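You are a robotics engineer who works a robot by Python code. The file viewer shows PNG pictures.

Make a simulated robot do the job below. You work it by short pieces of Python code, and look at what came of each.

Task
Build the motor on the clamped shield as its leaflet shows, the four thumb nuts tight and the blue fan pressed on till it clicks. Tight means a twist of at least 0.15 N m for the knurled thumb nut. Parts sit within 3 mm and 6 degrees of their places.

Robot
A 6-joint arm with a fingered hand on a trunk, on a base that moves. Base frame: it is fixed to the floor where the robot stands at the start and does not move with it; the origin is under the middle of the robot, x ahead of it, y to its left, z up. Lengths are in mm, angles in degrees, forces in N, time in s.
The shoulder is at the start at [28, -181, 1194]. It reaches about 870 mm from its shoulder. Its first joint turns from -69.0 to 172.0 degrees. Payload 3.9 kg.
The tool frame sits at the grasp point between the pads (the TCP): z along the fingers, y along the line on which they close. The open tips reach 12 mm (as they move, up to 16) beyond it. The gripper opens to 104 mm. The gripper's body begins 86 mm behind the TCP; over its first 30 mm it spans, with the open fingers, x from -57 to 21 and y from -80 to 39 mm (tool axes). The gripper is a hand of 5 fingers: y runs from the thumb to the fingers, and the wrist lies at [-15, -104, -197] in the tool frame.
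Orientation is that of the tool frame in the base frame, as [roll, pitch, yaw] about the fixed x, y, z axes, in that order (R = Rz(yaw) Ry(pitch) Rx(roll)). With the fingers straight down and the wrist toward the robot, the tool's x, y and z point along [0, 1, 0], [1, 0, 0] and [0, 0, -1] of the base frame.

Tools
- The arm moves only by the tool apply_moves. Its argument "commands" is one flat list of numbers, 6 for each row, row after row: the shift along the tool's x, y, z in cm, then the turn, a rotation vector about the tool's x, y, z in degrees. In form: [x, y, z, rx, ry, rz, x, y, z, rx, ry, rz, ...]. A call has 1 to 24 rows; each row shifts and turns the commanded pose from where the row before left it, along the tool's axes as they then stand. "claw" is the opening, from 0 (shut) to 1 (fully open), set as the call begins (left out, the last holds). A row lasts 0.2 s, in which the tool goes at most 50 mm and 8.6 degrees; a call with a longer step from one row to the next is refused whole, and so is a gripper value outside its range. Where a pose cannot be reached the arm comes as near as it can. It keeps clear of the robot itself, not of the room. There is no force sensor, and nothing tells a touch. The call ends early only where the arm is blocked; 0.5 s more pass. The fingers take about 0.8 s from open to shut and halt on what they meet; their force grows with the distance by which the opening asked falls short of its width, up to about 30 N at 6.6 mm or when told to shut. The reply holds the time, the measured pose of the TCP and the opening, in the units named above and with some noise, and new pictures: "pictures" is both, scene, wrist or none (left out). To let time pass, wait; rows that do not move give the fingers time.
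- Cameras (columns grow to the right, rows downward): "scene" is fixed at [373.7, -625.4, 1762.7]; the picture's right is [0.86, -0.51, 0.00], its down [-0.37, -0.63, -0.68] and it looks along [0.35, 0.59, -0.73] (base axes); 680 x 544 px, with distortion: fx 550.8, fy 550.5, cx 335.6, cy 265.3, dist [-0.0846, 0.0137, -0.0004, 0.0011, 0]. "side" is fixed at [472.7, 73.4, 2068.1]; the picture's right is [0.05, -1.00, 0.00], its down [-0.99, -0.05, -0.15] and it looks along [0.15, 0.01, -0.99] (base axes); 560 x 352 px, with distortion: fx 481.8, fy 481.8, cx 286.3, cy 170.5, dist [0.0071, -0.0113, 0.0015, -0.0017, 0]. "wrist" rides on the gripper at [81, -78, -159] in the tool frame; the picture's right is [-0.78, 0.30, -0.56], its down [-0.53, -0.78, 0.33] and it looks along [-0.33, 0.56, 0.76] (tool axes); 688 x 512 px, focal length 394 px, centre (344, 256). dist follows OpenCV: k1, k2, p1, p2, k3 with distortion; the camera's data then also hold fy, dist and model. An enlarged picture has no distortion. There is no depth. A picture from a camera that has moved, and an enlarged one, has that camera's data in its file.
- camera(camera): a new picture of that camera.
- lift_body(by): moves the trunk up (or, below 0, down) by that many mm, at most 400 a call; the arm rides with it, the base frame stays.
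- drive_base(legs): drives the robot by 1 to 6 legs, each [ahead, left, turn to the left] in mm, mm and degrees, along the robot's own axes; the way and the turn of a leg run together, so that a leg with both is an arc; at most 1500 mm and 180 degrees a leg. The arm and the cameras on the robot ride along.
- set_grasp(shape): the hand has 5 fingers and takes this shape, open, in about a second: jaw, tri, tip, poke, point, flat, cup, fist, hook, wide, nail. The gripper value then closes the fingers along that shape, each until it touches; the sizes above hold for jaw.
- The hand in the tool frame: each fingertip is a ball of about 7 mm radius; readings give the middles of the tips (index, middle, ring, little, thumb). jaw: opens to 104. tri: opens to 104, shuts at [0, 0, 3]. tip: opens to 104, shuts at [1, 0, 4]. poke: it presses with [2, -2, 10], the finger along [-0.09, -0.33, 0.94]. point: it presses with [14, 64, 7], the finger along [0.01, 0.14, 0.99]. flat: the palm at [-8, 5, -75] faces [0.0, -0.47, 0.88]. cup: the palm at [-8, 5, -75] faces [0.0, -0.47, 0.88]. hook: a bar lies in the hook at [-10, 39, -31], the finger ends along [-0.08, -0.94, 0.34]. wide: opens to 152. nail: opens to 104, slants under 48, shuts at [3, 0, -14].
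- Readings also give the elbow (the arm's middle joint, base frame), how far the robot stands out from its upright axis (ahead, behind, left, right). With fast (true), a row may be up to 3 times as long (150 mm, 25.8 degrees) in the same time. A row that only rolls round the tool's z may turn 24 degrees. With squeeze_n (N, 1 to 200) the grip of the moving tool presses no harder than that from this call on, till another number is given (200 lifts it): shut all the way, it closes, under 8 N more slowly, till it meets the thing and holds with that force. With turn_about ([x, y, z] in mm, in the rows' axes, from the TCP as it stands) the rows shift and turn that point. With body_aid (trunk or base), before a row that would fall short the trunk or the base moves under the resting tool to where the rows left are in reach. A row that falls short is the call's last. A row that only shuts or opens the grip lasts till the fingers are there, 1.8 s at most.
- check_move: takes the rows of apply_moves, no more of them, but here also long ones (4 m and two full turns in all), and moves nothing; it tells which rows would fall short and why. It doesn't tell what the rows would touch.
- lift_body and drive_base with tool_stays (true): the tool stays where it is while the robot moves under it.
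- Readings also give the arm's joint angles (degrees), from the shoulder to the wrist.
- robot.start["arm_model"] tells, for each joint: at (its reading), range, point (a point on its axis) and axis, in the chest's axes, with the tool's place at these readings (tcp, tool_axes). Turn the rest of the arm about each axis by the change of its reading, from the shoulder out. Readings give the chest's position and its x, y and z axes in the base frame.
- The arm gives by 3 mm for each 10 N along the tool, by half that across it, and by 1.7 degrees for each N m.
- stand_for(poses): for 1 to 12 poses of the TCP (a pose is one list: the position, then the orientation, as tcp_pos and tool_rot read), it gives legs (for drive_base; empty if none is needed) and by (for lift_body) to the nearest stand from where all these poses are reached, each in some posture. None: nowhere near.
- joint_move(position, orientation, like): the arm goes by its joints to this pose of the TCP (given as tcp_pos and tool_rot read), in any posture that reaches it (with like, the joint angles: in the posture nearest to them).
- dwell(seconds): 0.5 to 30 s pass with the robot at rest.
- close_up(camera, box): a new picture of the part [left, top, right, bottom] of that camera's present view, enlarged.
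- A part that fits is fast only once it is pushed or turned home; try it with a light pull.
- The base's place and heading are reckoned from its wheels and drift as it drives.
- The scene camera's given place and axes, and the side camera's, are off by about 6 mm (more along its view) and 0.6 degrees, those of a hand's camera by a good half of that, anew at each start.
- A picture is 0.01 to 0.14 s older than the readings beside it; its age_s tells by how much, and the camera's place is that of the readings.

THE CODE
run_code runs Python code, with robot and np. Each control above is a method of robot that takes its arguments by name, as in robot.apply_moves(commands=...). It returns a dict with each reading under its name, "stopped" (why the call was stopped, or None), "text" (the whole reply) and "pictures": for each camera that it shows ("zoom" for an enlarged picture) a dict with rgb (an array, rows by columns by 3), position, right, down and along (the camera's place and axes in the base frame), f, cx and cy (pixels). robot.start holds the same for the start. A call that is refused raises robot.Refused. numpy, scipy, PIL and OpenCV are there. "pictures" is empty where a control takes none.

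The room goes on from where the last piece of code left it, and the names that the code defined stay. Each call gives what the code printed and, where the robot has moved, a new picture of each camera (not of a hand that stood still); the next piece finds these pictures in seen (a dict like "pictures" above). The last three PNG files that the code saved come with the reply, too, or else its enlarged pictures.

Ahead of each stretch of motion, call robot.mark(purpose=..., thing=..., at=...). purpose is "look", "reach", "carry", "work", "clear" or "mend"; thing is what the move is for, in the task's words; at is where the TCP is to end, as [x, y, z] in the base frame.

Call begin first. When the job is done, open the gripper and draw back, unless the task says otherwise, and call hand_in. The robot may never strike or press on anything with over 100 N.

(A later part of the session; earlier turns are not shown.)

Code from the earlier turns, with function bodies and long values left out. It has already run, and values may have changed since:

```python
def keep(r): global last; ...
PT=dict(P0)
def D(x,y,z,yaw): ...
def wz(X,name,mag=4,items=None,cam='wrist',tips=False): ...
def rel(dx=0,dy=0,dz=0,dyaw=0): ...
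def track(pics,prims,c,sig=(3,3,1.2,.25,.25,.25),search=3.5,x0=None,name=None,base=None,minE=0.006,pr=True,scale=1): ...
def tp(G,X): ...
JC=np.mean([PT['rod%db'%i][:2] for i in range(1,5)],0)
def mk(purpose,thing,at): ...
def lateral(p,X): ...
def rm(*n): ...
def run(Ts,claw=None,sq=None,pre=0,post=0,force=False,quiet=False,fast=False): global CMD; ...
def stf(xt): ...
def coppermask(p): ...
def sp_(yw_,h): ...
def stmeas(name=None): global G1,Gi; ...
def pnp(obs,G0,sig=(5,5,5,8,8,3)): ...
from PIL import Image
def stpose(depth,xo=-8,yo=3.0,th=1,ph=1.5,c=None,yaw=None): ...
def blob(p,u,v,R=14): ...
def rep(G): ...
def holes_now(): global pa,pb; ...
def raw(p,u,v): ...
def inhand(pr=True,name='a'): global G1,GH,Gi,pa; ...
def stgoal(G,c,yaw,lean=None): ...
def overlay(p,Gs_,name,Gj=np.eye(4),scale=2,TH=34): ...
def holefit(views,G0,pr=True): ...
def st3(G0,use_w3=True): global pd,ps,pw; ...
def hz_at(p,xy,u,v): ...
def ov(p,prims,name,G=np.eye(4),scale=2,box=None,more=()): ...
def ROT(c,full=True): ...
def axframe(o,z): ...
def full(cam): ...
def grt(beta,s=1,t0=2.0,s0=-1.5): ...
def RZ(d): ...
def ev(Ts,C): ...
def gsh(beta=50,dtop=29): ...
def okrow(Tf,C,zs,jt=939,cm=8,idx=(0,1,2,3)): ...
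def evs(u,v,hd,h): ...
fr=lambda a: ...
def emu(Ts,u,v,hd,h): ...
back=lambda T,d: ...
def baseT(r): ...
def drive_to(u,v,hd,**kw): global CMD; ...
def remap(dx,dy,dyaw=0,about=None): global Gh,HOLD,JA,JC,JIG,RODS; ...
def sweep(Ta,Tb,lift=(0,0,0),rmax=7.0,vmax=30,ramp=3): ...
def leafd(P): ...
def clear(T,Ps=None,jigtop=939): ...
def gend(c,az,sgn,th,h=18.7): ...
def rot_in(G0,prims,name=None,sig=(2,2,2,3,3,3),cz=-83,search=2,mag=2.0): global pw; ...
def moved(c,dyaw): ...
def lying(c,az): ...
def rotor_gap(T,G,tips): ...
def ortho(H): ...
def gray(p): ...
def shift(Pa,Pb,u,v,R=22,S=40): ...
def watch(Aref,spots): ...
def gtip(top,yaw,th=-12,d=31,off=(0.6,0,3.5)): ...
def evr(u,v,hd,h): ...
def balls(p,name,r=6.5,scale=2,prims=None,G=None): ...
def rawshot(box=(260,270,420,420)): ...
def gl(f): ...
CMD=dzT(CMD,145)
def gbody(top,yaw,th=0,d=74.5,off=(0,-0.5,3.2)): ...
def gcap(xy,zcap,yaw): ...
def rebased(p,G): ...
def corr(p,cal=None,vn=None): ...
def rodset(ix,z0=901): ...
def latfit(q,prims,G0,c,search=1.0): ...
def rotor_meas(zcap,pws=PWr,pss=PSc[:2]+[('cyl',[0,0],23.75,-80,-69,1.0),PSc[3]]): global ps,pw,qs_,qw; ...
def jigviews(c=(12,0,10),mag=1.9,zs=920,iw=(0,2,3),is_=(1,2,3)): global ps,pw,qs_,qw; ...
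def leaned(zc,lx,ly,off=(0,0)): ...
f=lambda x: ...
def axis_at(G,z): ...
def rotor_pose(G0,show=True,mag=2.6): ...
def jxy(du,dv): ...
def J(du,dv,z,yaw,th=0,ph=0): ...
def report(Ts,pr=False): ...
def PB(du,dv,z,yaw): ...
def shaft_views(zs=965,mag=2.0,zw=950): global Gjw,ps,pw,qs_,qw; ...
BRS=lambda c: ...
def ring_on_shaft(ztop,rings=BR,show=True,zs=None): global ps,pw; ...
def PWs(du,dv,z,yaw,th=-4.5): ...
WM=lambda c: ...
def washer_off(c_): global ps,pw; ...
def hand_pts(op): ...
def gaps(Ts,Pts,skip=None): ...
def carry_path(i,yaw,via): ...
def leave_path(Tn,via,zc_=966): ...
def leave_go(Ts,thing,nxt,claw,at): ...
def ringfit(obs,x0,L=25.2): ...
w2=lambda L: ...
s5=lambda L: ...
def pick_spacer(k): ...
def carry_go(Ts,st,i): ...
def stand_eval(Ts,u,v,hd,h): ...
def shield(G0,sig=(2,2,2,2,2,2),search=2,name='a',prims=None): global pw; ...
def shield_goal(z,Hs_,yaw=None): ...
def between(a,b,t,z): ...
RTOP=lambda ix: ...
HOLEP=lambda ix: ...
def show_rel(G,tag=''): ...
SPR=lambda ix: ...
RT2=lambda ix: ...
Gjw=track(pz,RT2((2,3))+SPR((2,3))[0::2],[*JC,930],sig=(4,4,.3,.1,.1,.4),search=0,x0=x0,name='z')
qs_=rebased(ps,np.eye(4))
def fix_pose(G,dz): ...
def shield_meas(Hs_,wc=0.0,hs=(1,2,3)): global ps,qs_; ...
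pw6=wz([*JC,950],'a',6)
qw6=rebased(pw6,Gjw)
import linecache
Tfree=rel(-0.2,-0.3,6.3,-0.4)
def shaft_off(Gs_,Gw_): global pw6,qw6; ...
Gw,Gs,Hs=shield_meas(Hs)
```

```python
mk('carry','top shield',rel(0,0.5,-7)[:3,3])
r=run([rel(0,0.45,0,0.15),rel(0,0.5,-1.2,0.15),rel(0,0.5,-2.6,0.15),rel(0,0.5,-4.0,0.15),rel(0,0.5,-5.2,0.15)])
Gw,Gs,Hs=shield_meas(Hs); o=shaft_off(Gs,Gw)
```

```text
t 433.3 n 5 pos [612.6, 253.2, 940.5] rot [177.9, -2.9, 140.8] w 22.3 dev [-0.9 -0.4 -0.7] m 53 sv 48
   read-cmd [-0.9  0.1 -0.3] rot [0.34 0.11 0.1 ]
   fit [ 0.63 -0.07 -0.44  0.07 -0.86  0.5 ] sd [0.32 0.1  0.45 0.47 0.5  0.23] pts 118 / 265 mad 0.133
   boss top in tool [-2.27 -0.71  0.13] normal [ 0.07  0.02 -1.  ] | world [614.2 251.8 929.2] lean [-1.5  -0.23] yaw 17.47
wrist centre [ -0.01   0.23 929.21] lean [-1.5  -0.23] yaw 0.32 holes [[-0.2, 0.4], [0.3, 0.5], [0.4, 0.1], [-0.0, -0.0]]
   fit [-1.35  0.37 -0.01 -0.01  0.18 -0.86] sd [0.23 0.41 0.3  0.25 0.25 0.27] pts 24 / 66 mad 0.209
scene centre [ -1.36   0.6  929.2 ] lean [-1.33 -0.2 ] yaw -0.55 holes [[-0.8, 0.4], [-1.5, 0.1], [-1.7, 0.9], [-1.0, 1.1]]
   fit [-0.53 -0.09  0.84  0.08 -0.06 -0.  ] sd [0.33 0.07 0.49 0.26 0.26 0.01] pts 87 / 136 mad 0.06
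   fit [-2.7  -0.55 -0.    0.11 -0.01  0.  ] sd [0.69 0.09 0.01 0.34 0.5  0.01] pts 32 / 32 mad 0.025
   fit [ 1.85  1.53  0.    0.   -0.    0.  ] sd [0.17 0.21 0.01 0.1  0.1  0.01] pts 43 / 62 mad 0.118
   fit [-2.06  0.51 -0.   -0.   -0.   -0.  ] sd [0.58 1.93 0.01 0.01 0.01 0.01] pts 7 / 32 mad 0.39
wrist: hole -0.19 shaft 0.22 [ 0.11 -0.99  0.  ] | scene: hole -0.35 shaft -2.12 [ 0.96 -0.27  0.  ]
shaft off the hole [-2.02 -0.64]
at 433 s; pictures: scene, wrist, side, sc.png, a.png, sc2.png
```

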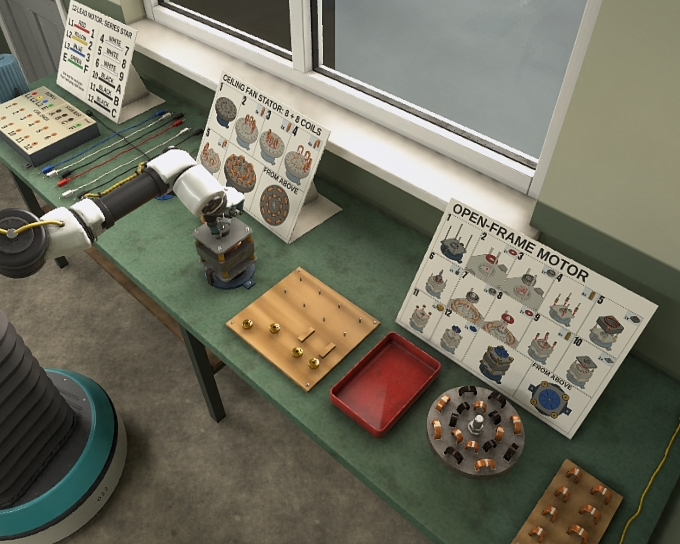

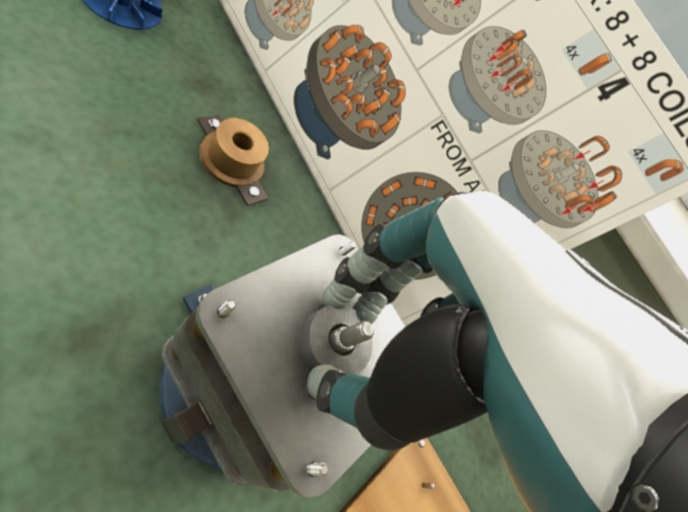

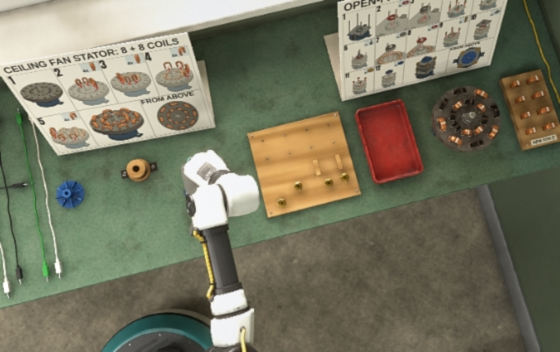

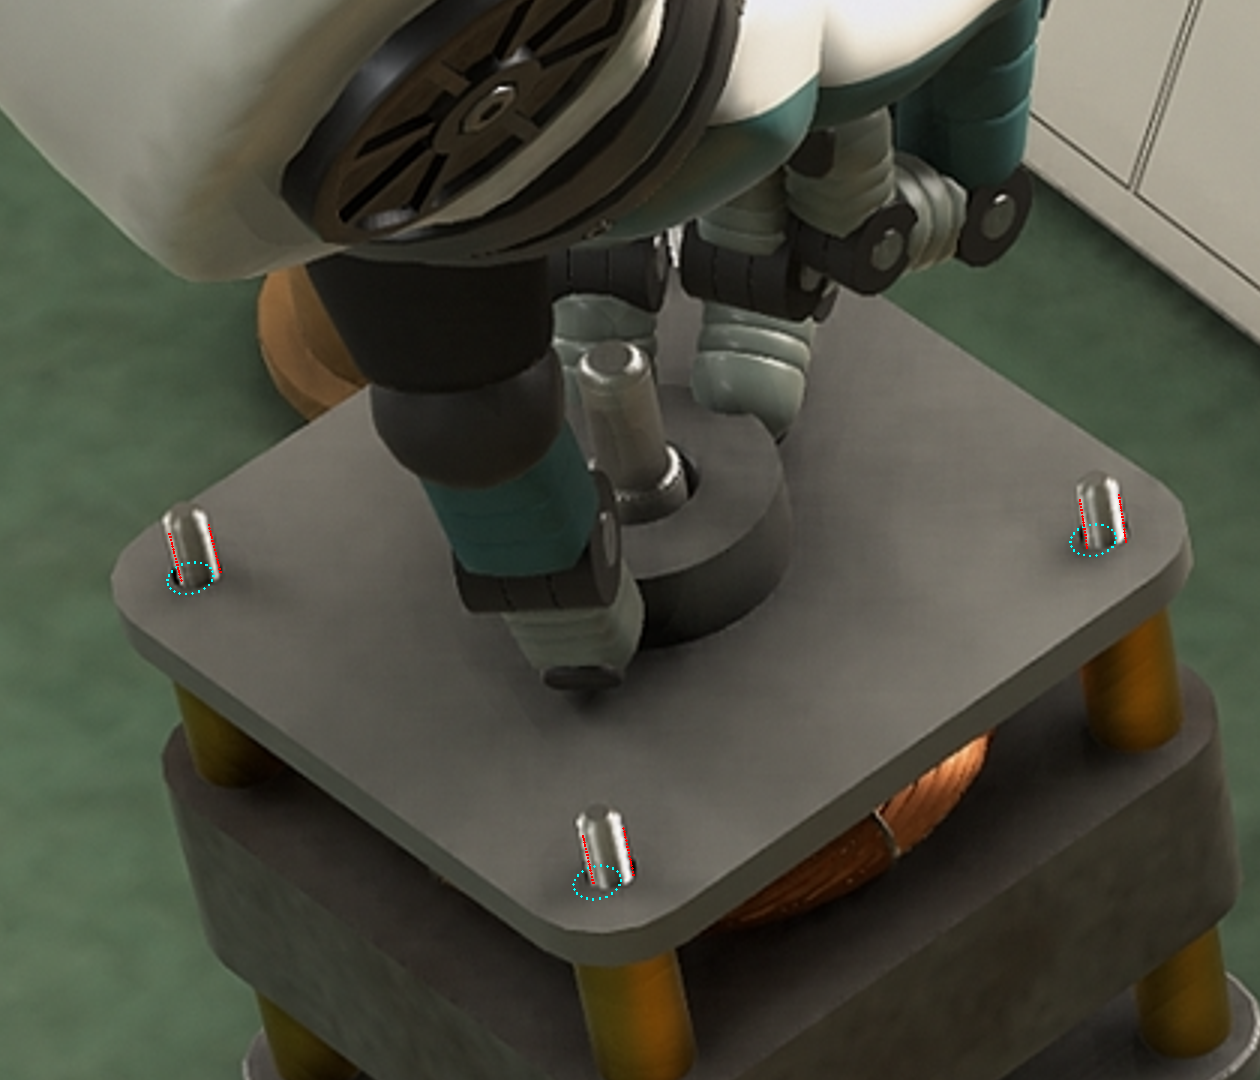

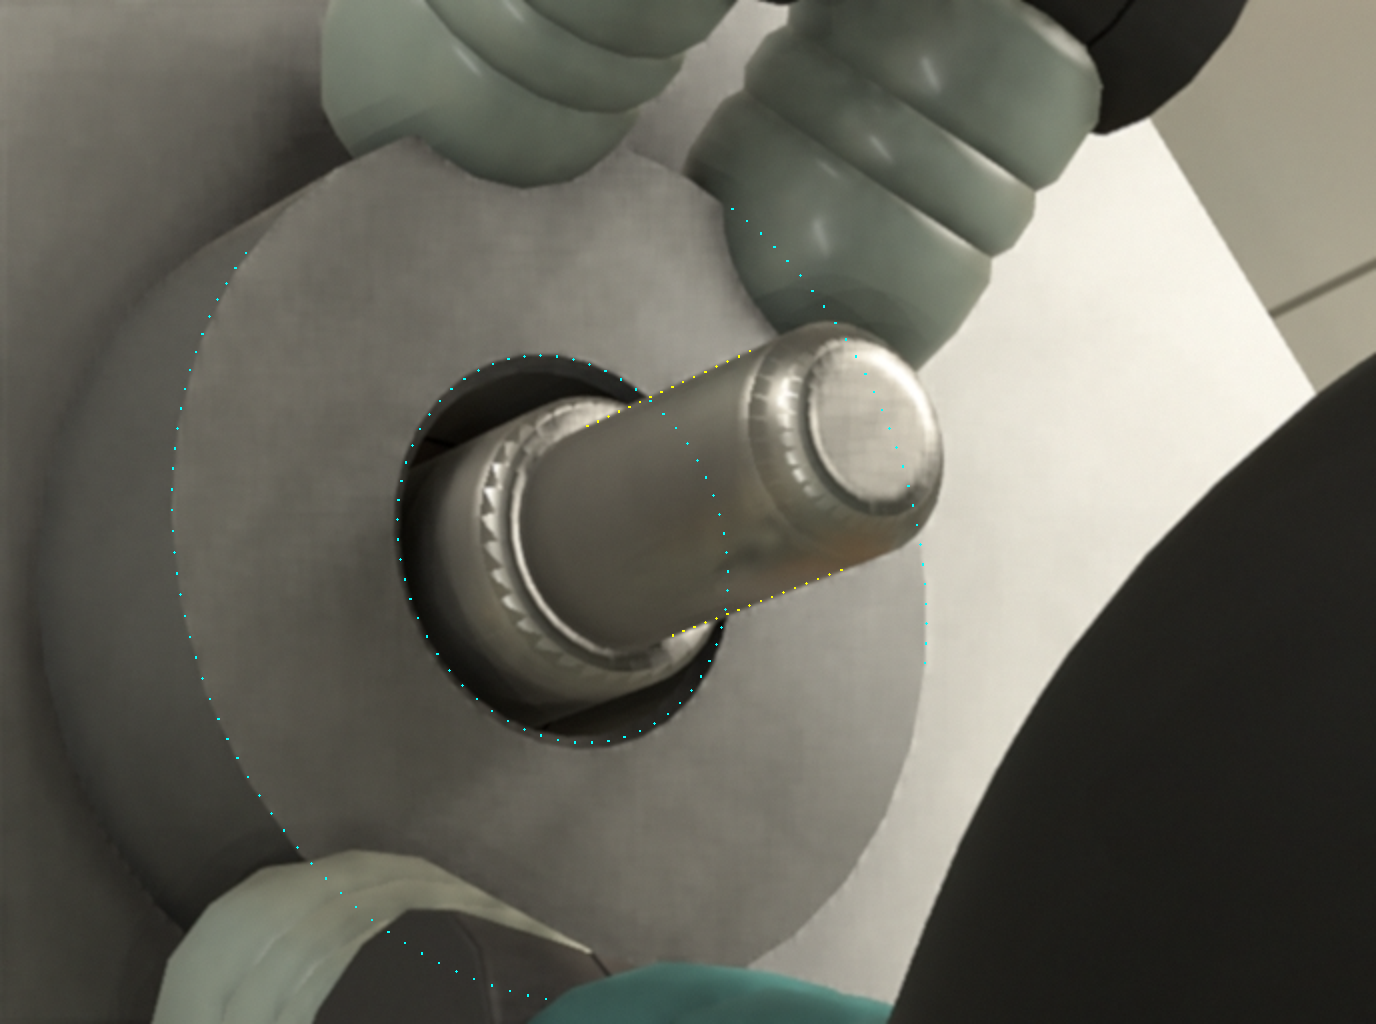

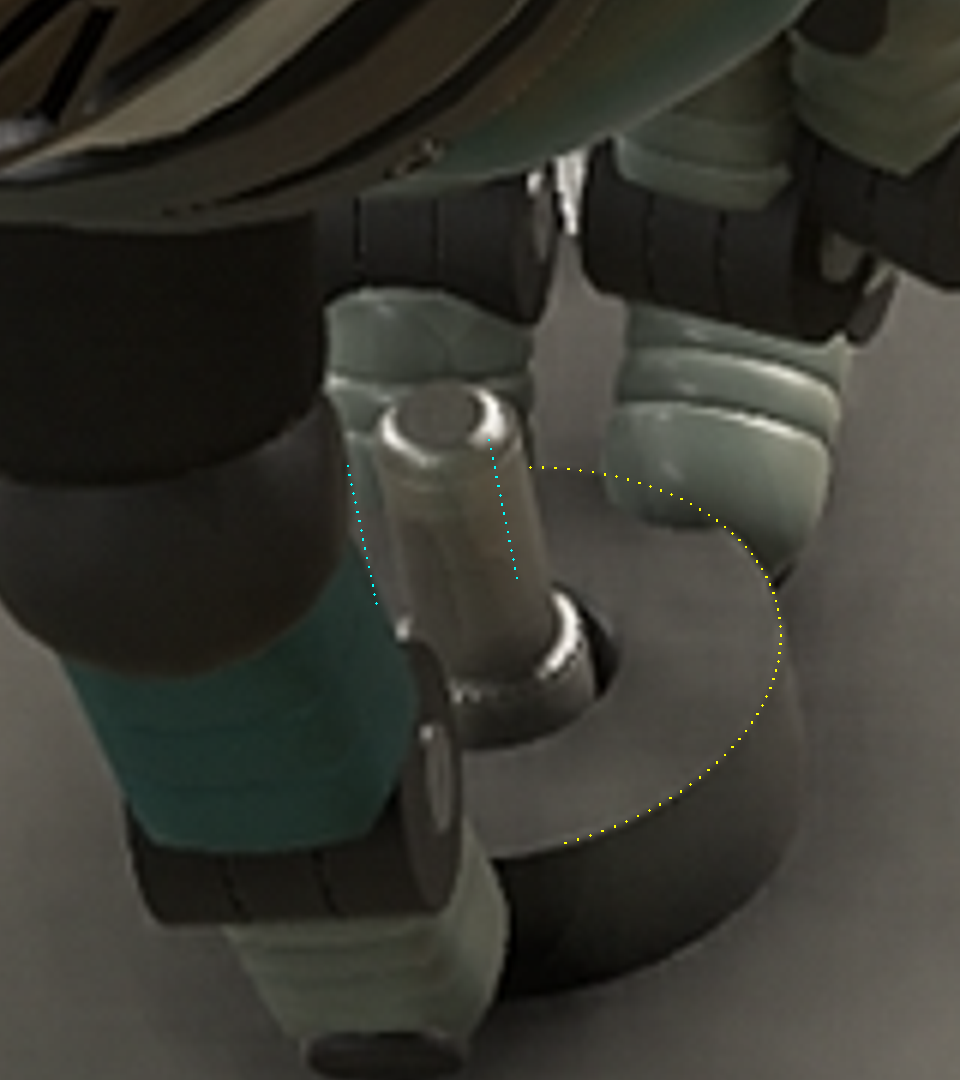

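```python
mk('work','top shield',rel(0,0,-1.5)[:3,3])
r=run([rel(0.1,0,-1.3),rel(0.2,-0.1,-2.8),rel(0.2,-0.1,-4.2)])
Gw,Gs,Hs=shield_meas(Hs); rm('a')
```

```text
t 434.0 n 3 pos [612.6, 252.4, 941.3] rot [177.8, -2.7, 140.6] w 22.3 dev [-1.1 -1.1  4.3] m 53 sv 48
   read-cmd [-0.6 -0.5  4.3] rot [ 0.25 -0.05 -0.01]
   fit [-0.19 -0.04  0.63  0.88  0.1  -0.1 ] sd [0.27 0.09 0.39 0.51 0.51 0.25] pts 104 / 265 mad 0.19
   boss top in tool [-2.19 -0.91 -0.51] normal [ 0.06  0.01 -1.  ] | world [614.5 251.1 930.2] lean [-1.55 -1.01] yaw 17.25
wrist centre [  0.32  -0.49 930.21] lean [-1.57 -1.01] yaw 0.09 holes [[0.4, -0.4], [0.5, -0.3], [0.6, -0.4], [0.4, -0.5]]
   fit [ 1.53 -0.68 -0.01 -0.04 -0.03 -0.05] sd [0.24 0.45 0.3  0.26 0.27 0.3 ] pts 21 / 66 mad 0.183
scene centre [  1.85  -1.17 930.21] lean [-1.6  -0.97] yaw 0.05 holes [[1.9, -1.1], [2.0, -1.0], [2.1, -1.1], [2.0, -1.1]]
at 434 s; pictures: scene, wrist, side, sc.png
```

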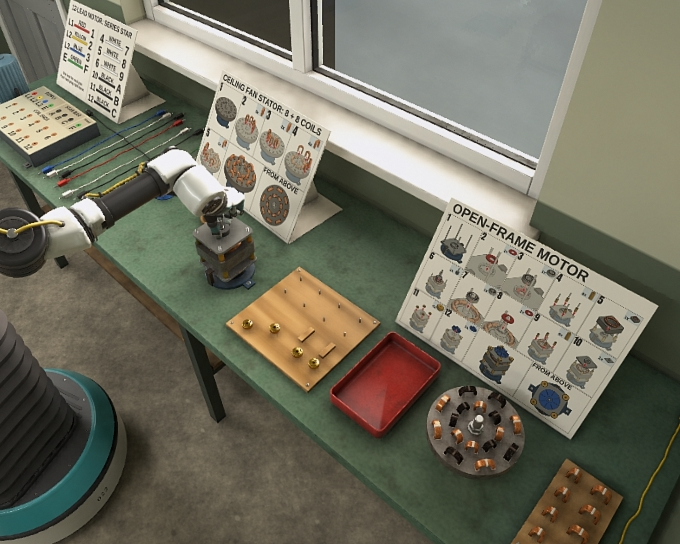

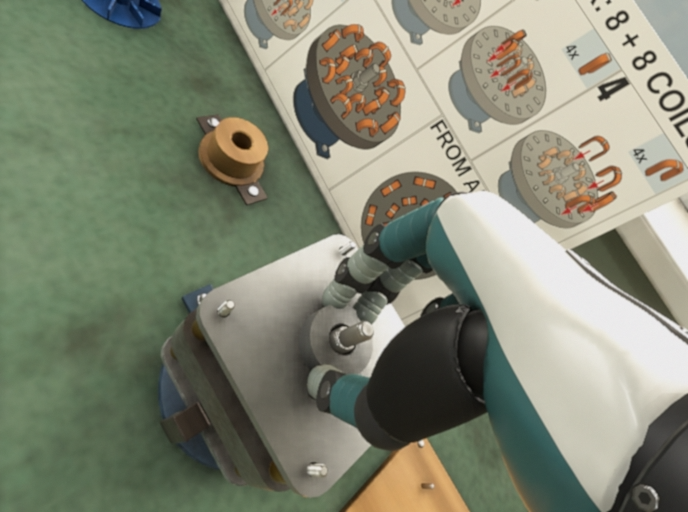

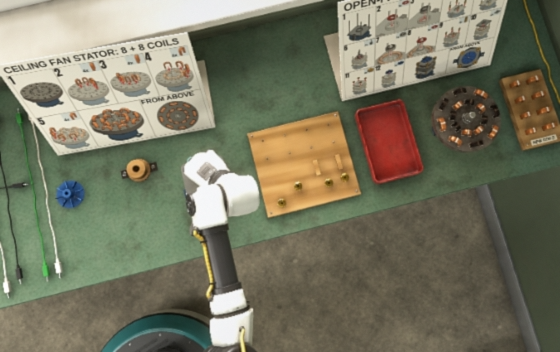

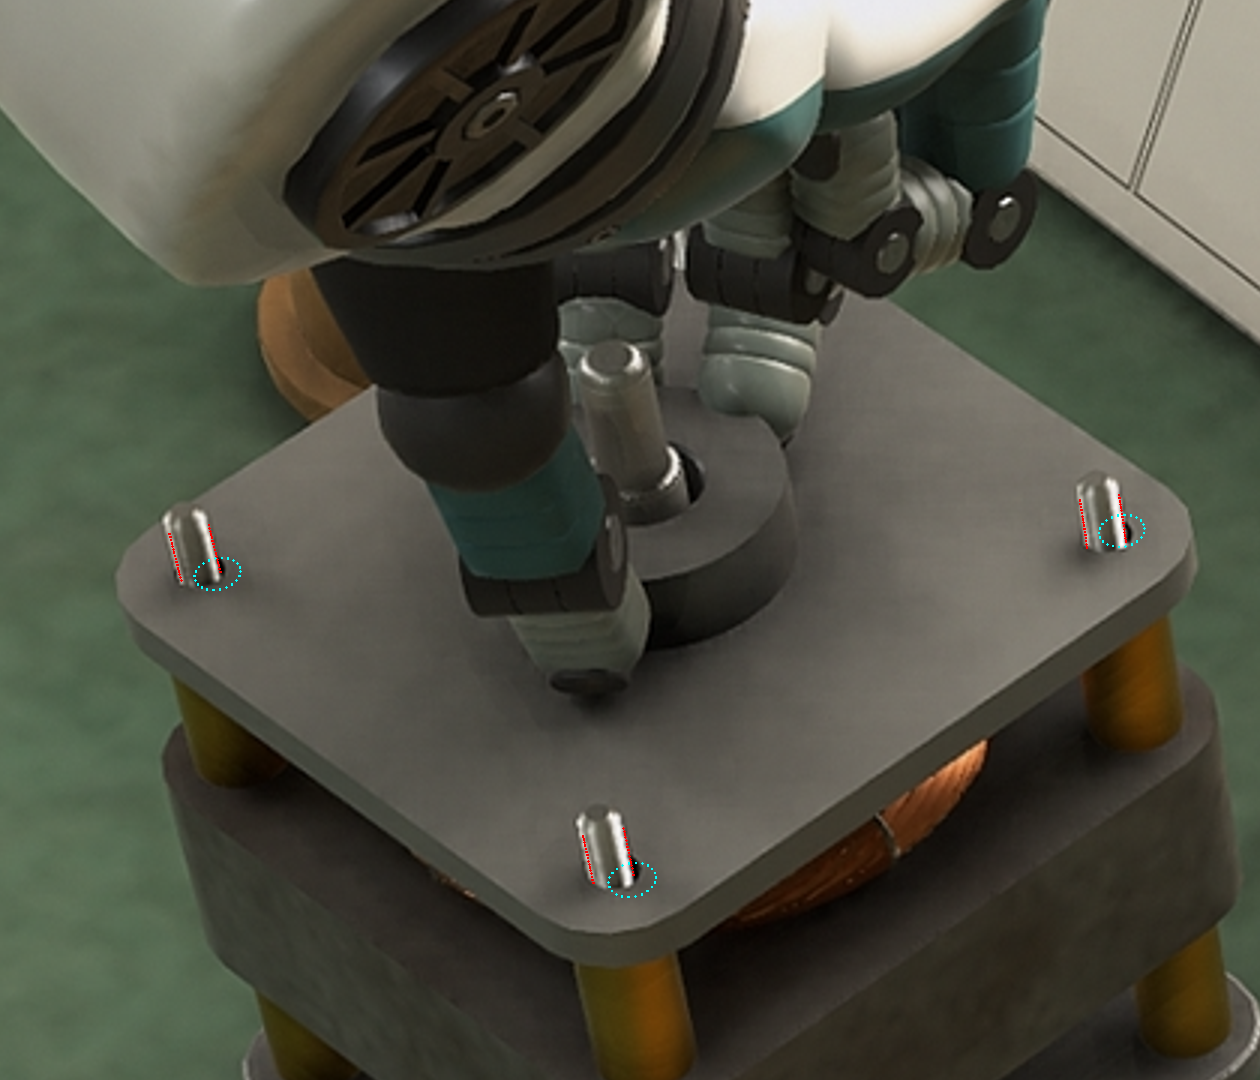

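```python
print({k:np.round(v,1).tolist() for k,v in PT.items()})
def cu(cam,box,name,scale=2):
    r=robot.close_up(camera=cam,box=[int(b) for b in box]); p=r['pictures']['zoom']; im=Image.fromarray(p['rgb']); im=im.resize((im.width*scale,im.height*scale),Image.BICUBIC); im.save(name+'.png'); return p
p1=cu('scene',[228,295,341,386],'n1')
p2=cu('scene',[395,285,508,376],'n2')
p3=cu('scene',[470,335,583,426],'n3')
```

```text
{'st1': [886.6, 153.3, 843.3], 'st2': [908.2, 76.3, 843.3], 'st3': [830.9, 54.7, 843.3], 'st4': [809.5, 131.7, 843.3], 'rod1t': [640.7, 300.7, 939.3], 'rod2t': [663.3, 224.1, 939.3], 'rod3t': [586.5, 201.3, 939.3], 'rod4t': [563.8, 278.0, 939.3], 'rod1b': [640.7, 300.7, 841.7], 'rod2b': [663.3, 224.1, 841.7], 'rod3b': [586.5, 201.3, 841.7], 'rod4b': [563.8, 278.0, 841.7], 'seat': [613.4, 251.0, 846.8], 'jigscrew': [633.1, 185.8, 810.4], 'brA': [625.5, 83.5, 820.7], 'brB': [669.6, 30.7, 820.7], 'nut1': [575.5, 69.5, 823.8], 'nut2': [621.1, 29.3, 823.8], 'nut3': [632.6, -50.6, 823.8], 'nut4': [648.3, -91.9, 823.8], 'wA': [672.5, -17.9, 820.5], 'wB': [689.4, -75.5, 820.5], 'sp1': [739.3, 126.6, 837.0], 'sp2': [756.4, 69.1, 837.0], 'sp3': [773.2, 11.7, 837.0], 'sp4': [790.2, -46.1, 837.0], 'sp5': [691.4, 112.5, 837.0], 'sp6': [708.2, 55.2, 837.0], 'sp7': [725.3, -2.4, 837.0], 'sp8': [742.3, -60.2, 837.0], 'bs1': [549.8, 97.0, 812.3], 'bs3': [816.6, -64.5, 812.3], 'fan': [579.8, 623.6, 825.6], 'rotor': [649.4, 449.8, 930.5], 'top': [477.6, 540.8, 825.1], 'th1': [516.8, 581.6, 813.5], 'th2': [518.5, 501.6, 813.5], 'th3': [438.5, 499.9, 813.5], 'th4': [436.9, 580.0, 813.5]}
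at 434 s; pictures: n1.png, n2.png, n3.png
```

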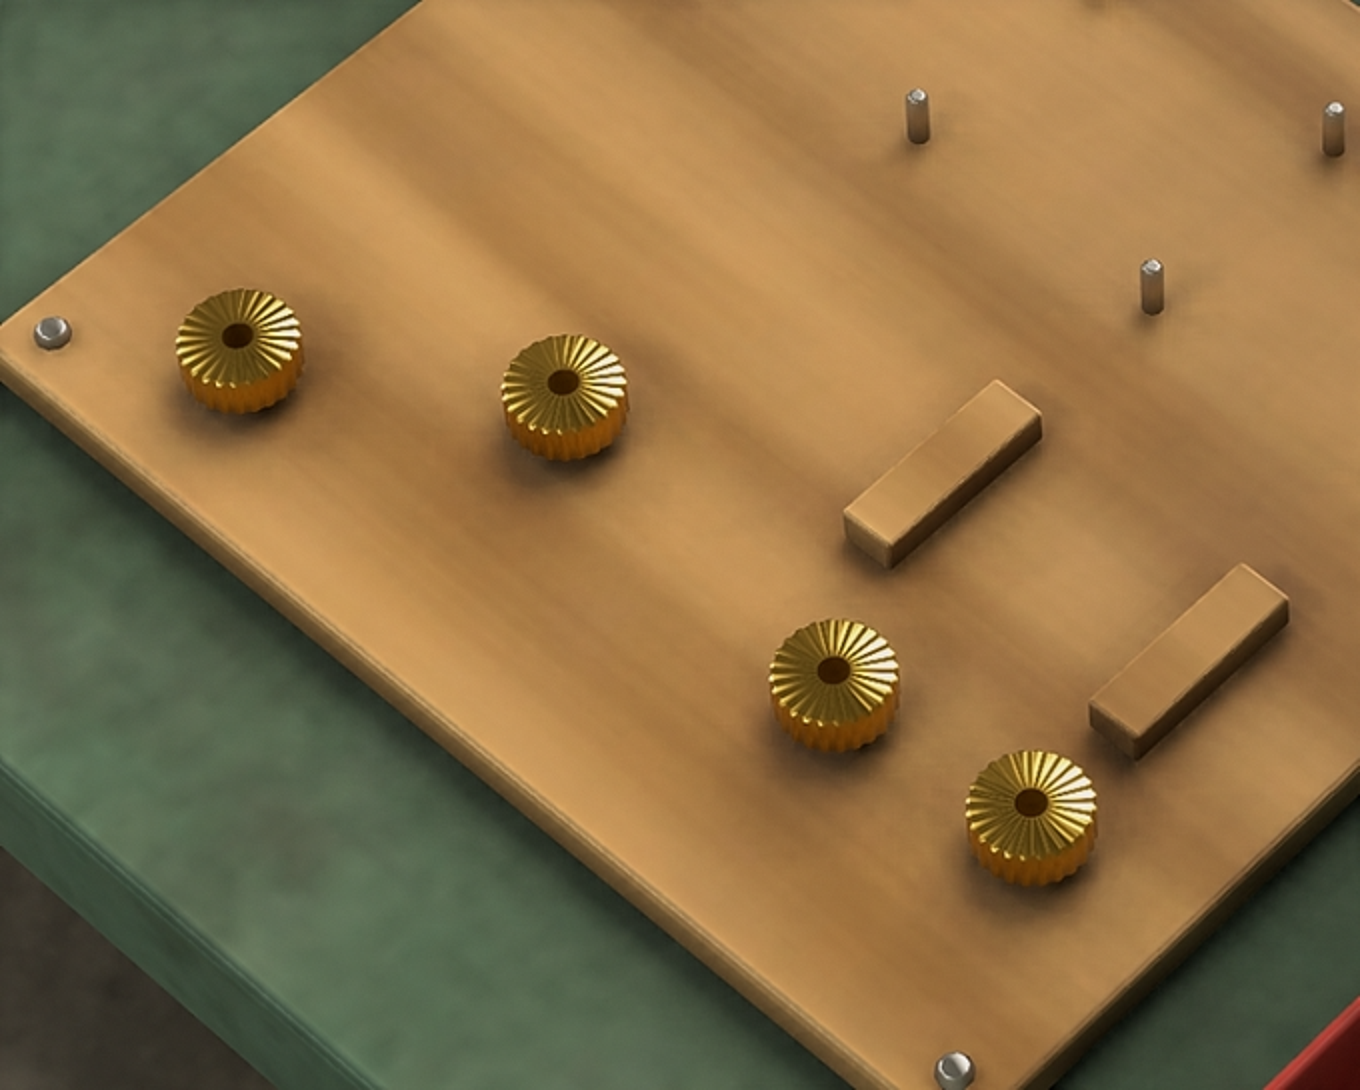

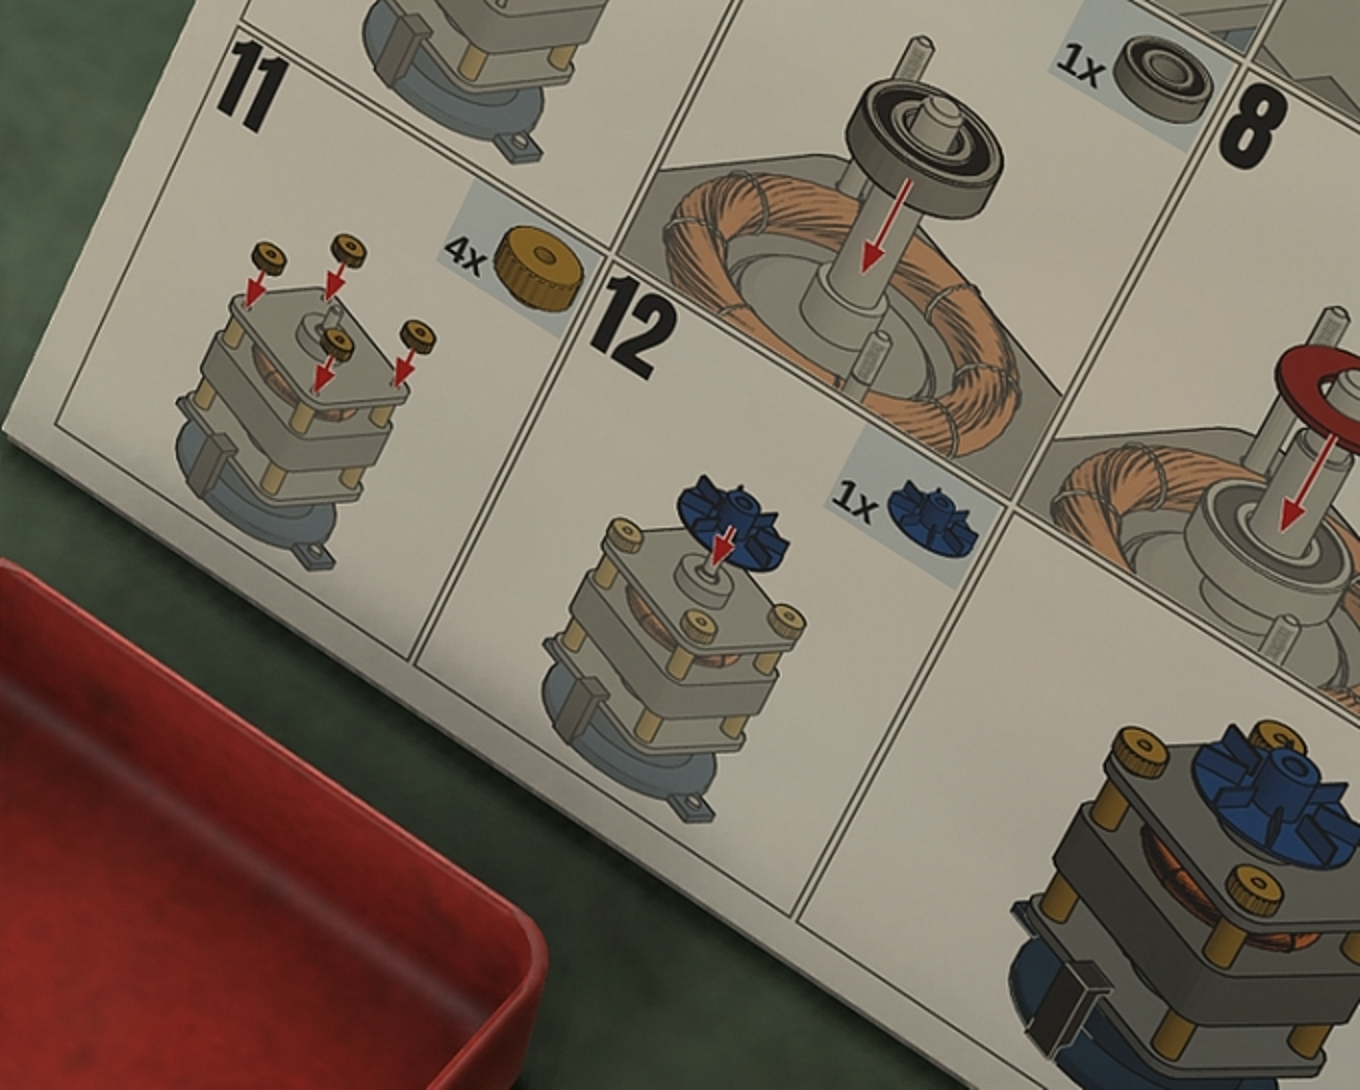

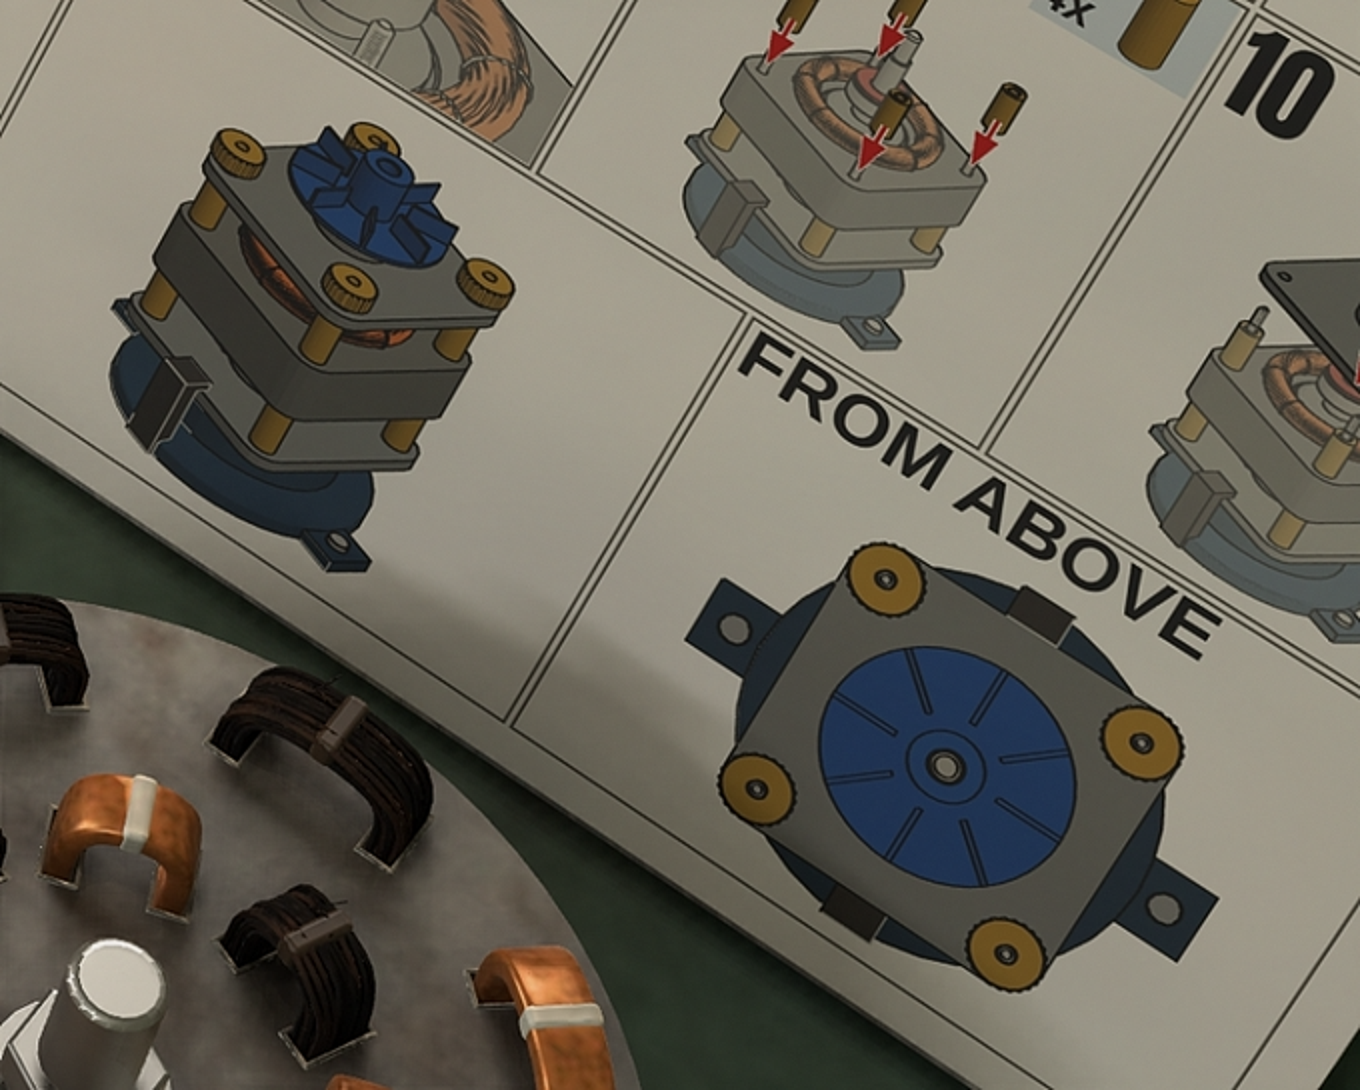

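```python
print(robot.start['arm_model'])
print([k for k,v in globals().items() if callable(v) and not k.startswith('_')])
```

```text
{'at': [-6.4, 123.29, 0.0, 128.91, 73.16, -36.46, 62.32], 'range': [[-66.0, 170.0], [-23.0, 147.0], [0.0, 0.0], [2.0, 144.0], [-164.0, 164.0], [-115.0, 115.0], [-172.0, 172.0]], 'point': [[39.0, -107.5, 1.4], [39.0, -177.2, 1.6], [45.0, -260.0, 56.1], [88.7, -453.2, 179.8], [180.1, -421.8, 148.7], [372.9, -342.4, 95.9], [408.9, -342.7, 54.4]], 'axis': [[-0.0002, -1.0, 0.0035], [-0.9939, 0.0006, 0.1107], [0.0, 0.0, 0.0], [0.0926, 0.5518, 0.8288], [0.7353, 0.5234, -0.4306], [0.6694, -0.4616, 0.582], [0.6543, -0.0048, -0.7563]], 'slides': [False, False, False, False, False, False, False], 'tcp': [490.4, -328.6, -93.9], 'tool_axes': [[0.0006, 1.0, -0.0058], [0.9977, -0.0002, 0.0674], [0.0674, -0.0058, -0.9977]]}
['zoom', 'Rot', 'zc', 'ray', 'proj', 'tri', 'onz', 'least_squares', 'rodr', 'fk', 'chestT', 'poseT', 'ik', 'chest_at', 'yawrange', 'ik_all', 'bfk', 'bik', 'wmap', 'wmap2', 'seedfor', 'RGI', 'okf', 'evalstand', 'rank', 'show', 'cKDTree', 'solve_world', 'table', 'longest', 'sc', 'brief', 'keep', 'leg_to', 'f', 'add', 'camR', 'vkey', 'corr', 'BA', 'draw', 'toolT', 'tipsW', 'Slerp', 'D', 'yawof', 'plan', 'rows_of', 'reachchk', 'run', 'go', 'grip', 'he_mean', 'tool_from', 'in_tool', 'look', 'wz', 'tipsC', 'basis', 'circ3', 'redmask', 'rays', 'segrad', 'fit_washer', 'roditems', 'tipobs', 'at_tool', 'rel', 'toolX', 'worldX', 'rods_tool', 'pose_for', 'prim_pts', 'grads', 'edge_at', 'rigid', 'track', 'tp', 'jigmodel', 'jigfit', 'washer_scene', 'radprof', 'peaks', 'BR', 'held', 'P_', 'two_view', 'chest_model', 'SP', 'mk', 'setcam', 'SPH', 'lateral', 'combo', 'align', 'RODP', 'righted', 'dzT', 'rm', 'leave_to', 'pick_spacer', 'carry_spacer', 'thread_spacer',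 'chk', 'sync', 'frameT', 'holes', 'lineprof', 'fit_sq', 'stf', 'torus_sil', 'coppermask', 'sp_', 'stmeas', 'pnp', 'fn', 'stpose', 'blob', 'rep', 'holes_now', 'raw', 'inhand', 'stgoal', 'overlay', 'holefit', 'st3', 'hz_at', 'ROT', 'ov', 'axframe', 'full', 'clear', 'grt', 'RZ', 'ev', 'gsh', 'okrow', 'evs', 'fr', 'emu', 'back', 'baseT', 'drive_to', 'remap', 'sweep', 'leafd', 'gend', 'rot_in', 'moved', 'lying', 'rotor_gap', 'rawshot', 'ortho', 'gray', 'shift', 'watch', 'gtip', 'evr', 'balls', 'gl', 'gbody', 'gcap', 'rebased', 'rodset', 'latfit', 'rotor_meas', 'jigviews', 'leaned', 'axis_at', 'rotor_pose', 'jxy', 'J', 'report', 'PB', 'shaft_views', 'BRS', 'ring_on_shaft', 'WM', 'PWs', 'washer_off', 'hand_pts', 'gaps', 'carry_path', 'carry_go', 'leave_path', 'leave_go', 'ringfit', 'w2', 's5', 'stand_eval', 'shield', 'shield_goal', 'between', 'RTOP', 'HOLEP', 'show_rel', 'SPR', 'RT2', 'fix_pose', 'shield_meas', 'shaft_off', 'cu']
at 434 s; pictures: none, as the robot has not moved
```

```python
import time
t0=time.time()
YW=np.arange(0,241,10)
Trod=np.array([D(*RODS[i],942,y) for i in range(4) for y in YW])
YN=np.arange(20,181,10)
Tnut=np.array([D(*PT['nut%d'%(i+1)][:2],823,y) for i in range(4) for y in YN])
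def seg(ok,Y):
    b=(0,None,None); c=0
    for j,x in enumerate(ok):
        c=c+1 if x else 0
        if c>b[0]: b=(c,Y[j-c+1],Y[j])
    return b[1:] if b[0] else (0,0)
def nutstand(u,v,hd,h):
    Q,m,sv=stand_eval(np.r_[Trod,Tnut],u,v,hd,h); ok=(m>6)&(sv>25)&(Q[:,1]>4)
    a=[seg(ok[i*len(YW):(i+1)*len(YW)],YW) for i in range(4)]; o=ok[len(Trod):]; b=[seg(o[i*len(YN):(i+1)*len(YN)],YN) for i in range(4)]
    return a,b
RES=[]
for u in (40,80,120,160,200):
  for v in (150,200,250,300,350,400):
    for hd in (10,25,40,55,70):
        a,b=nutstand(u,v,hd,145); RES.append((u,v,hd,145,a,b))
  if time.time()-t0>100: break
print(time.time()-t0,len(RES))
def sco(r): 
    a=[y1-y0 for y0,y1 in r[4]]; b=[y1-y0 for y0,y1 in r[5]]; return min(a)+0.2*np.mean(a) if min(b)>=10 else -1
for r_ in sorted(RES,key=sco,reverse=True)[:25]: print(r_[:4],[tuple(int(x) for x in a) for a in r_[4]],[tuple(int(x) for x in a) for a in r_[5]])
```

```text
4.189998626708984 150
(40, 300, 40, 145) [(10, 190), (0, 180), (20, 210), (30, 220)] [(20, 180), (20, 140), (20, 120), (30, 90)]
(160, 400, 25, 145) [(10, 200), (0, 190), (20, 200), (30, 210)] [(20, 170), (20, 140), (20, 100), (20, 80)]
(40, 250, 40, 145) [(10, 190), (0, 190), (30, 210), (50, 220)] [(20, 180), (20, 160), (20, 140), (20, 120)]
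(80, 250, 40, 145) [(10, 220), (10, 210), (40, 220), (70, 220)] [(20, 180), (20, 180), (20, 150), (20, 100)]
(80, 200, 40, 145) [(90, 220), (10, 220), (40, 220), (100, 220)] [(20, 180), (20, 180), (20, 170), (20, 150)]
(160, 350, 25, 145) [(80, 200), (0, 200), (20, 210), (80, 200)] [(20, 180), (20, 160), (20, 130), (20, 110)]
(40, 200, 40, 145) [(80, 200), (10, 190), (30, 220), (100, 220)] [(20, 180), (20, 180), (20, 160), (20, 140)]
(120, 350, 25, 145) [(80, 200), (0, 190), (20, 200), (80, 200)] [(20, 180), (20, 140), (20, 110), (20, 90)]
(120, 200, 40, 145) [(100, 220), (30, 220), (40, 220), (110, 220)] [(20, 180), (20, 180), (20, 100), (20, 90)]
(160, 200, 40, 145) [(100, 220), (40, 220), (70, 230), (120, 220)] [(20, 150), (20, 130), (20, 90), (20, 80)]
(200, 350, 25, 145) [(80, 200), (20, 200), (30, 130), (80, 210)] [(20, 180), (20, 170), (20, 140), (20, 120)]
(40, 150, 40, 145) [(110, 200), (40, 200), (70, 220), (120, 220)] [(20, 180), (20, 180), (20, 170), (20, 160)]
(120, 300, 25, 145) [(110, 210), (50, 200), (60, 200), (110, 200)] [(20, 180), (20, 160), (20, 140), (20, 120)]
(160, 300, 25, 145) [(110, 200), (50, 200), (60, 200), (110, 200)] [(20, 180), (20, 180), (20, 150), (20, 130)]
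(200, 300, 25, 145) [(110, 200), (60, 200), (60, 210), (110, 200)] [(20, 180), (20, 180), (20, 160), (20, 140)]
(80, 300, 40, 145) [(10, 210), (0, 200), (40, 120), (40, 220)] [(20, 180), (20, 160), (20, 100), (20, 90)]
(120, 250, 40, 145) [(50, 220), (30, 210), (40, 120), (80, 220)] [(20, 130), (20, 120), (20, 90), (20, 80)]
(80, 150, 40, 145) [(120, 220), (60, 220), (80, 220), (130, 210)] [(20, 180), (20, 180), (20, 180), (20, 170)]
(80, 300, 25, 145) [(110, 190), (50, 180), (50, 200), (110, 200)] [(20, 180), (20, 150), (20, 120), (20, 100)]
(40, 150, 55, 145) [(20, 220), (30, 220), (50, 120), (50, 230)] [(20, 130), (20, 110), (20, 90), (20, 80)]
(120, 150, 40, 145) [(120, 220), (70, 220), (90, 220), (140, 210)] [(20, 180), (20, 180), (20, 130), (20, 110)]
(200, 400, 10, 145) [(110, 190), (70, 190), (60, 190), (110, 180)] [(20, 170), (20, 140), (20, 100), (30, 80)]
(200, 400, 25, 145) [(20, 200), (10, 200), (30, 90), (40, 210)] [(20, 180), (20, 150), (20, 110), (20, 90)]
(200, 150, 40, 145) [(140, 210), (90, 220), (110, 230), (150, 220)] [(20, 180), (20, 150), (20, 90), (20, 80)]
(40, 300, 25, 145) [(110, 170), (50, 160), (50, 200), (110, 210)] [(20, 160), (20, 130), (30, 100), (60, 70)]
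at 434 s; pictures: none, as the robot has not moved
```

```python
def nutstand(u,v,hd,h,svm=30):
    Q,m,sv=stand_eval(np.r_[Trod,Tnut],u,v,hd,h); ok=(m>6)&(sv>svm)&(Q[:,1]>4)
    a=[seg(ok[i*len(YW):(i+1)*len(YW)],YW) for i in range(4)]; o=ok[len(Trod):]; b=[seg(o[i*len(YN):(i+1)*len(YN)],YN) for i in range(4)]
    return a,b
RES=[]
for h in (145,100):
 for u in (20,50,80,110,140,170):
  for v in (220,250,280,310,340,370,400,430):
    for hd in (20,25,30,35,40,45,50):
        a,b=nutstand(u,v,hd,h); RES.append((u,v,hd,h,a,b))
def sco(r): 
    a=[y1-y0 for y0,y1 in r[4]]; b=[y1-y0 for y0,y1 in r[5]]; return min(a)+0.3*np.mean(a)+0.15*min(b) if min(b)>=10 else -1
for r_ in sorted(RES,key=sco,reverse=True)[:25]: print(r_[:4],[tuple(int(x) for x in a) for a in r_[4]],[tuple(int(x) for x in a) for a in r_[5]])
```

```text
(50, 220, 45, 145) [(0, 210), (0, 200), (40, 220), (40, 220)] [(20, 180), (20, 180), (20, 100), (20, 90)]
(80, 310, 35, 145) [(0, 200), (0, 190), (30, 210), (30, 210)] [(20, 180), (20, 150), (20, 120), (20, 100)]
(50, 280, 40, 145) [(0, 200), (0, 180), (30, 220), (30, 220)] [(20, 180), (20, 150), (20, 130), (20, 90)]
(170, 400, 25, 145) [(10, 200), (0, 200), (20, 210), (30, 210)] [(20, 170), (20, 140), (20, 100), (20, 80)]
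(80, 280, 40, 145) [(10, 210), (10, 200), (40, 220), (40, 220)] [(20, 180), (20, 160), (20, 90), (20, 80)]
(80, 340, 35, 145) [(0, 200), (0, 180), (20, 210), (30, 210)] [(20, 170), (20, 140), (20, 110), (30, 80)]
(50, 310, 40, 145) [(0, 190), (0, 180), (30, 210), (30, 220)] [(20, 170), (20, 140), (20, 110), (30, 80)]
(110, 370, 30, 145) [(0, 200), (0, 180), (20, 210), (20, 210)] [(20, 170), (20, 130), (20, 100), (30, 70)]
(20, 250, 40, 100) [(10, 190), (10, 180), (40, 210), (40, 210)] [(20, 180), (20, 160), (20, 140), (20, 120)]
(20, 220, 45, 145) [(20, 190), (10, 180), (30, 220), (30, 220)] [(20, 180), (20, 160), (20, 110), (20, 100)]
(20, 250, 45, 145) [(10, 190), (10, 180), (30, 220), (30, 220)] [(20, 180), (20, 150), (20, 100), (20, 90)]
(20, 280, 40, 100) [(10, 190), (10, 180), (40, 210), (40, 210)] [(20, 180), (20, 150), (20, 130), (20, 110)]
(80, 370, 30, 100) [(0, 190), (0, 180), (30, 200), (30, 200)] [(20, 170), (20, 140), (20, 110), (30, 80)]
(50, 250, 40, 145) [(10, 200), (0, 190), (30, 220), (60, 220)] [(20, 180), (20, 160), (20, 140), (20, 120)]
(140, 400, 25, 145) [(0, 200), (0, 180), (20, 200), (30, 200)] [(20, 160), (20, 130), (20, 90), (40, 60)]
(110, 310, 35, 145) [(10, 210), (10, 200), (30, 220), (50, 210)] [(20, 180), (20, 160), (20, 100), (20, 90)]
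(50, 310, 35, 100) [(0, 190), (0, 180), (40, 200), (40, 200)] [(20, 180), (20, 150), (20, 120), (20, 100)]
(20, 220, 45, 100) [(10, 200), (0, 190), (50, 220), (50, 210)] [(20, 120), (20, 120), (20, 80), (20, 80)]
(50, 250, 40, 100) [(20, 210), (20, 200), (50, 210), (50, 210)] [(20, 130), (20, 180), (20, 90), (20, 90)]
(20, 280, 45, 145) [(10, 190), (10, 170), (30, 220), (30, 220)] [(20, 170), (20, 140), (20, 90), (30, 80)]
(50, 310, 35, 145) [(10, 180), (10, 170), (20, 210), (20, 210)] [(20, 170), (20, 140), (20, 110), (30, 80)]
(50, 340, 35, 100) [(0, 190), (0, 170), (30, 200), (40, 200)] [(20, 170), (20, 140), (20, 110), (30, 90)]
(20, 310, 40, 100) [(10, 180), (10, 170), (40, 210), (40, 210)] [(20, 170), (20, 140), (20, 110), (30, 90)]
(20, 310, 35, 100) [(20, 180), (10, 170), (30, 200), (30, 200)] [(20, 170), (20, 140), (20, 110), (30, 90)]
(50, 340, 30, 100) [(10, 180), (10, 170), (20, 200), (40, 200)] [(20, 170), (20, 140), (20, 110), (30, 80)]
at 434 s; pictures: none, as the robot has not moved
```

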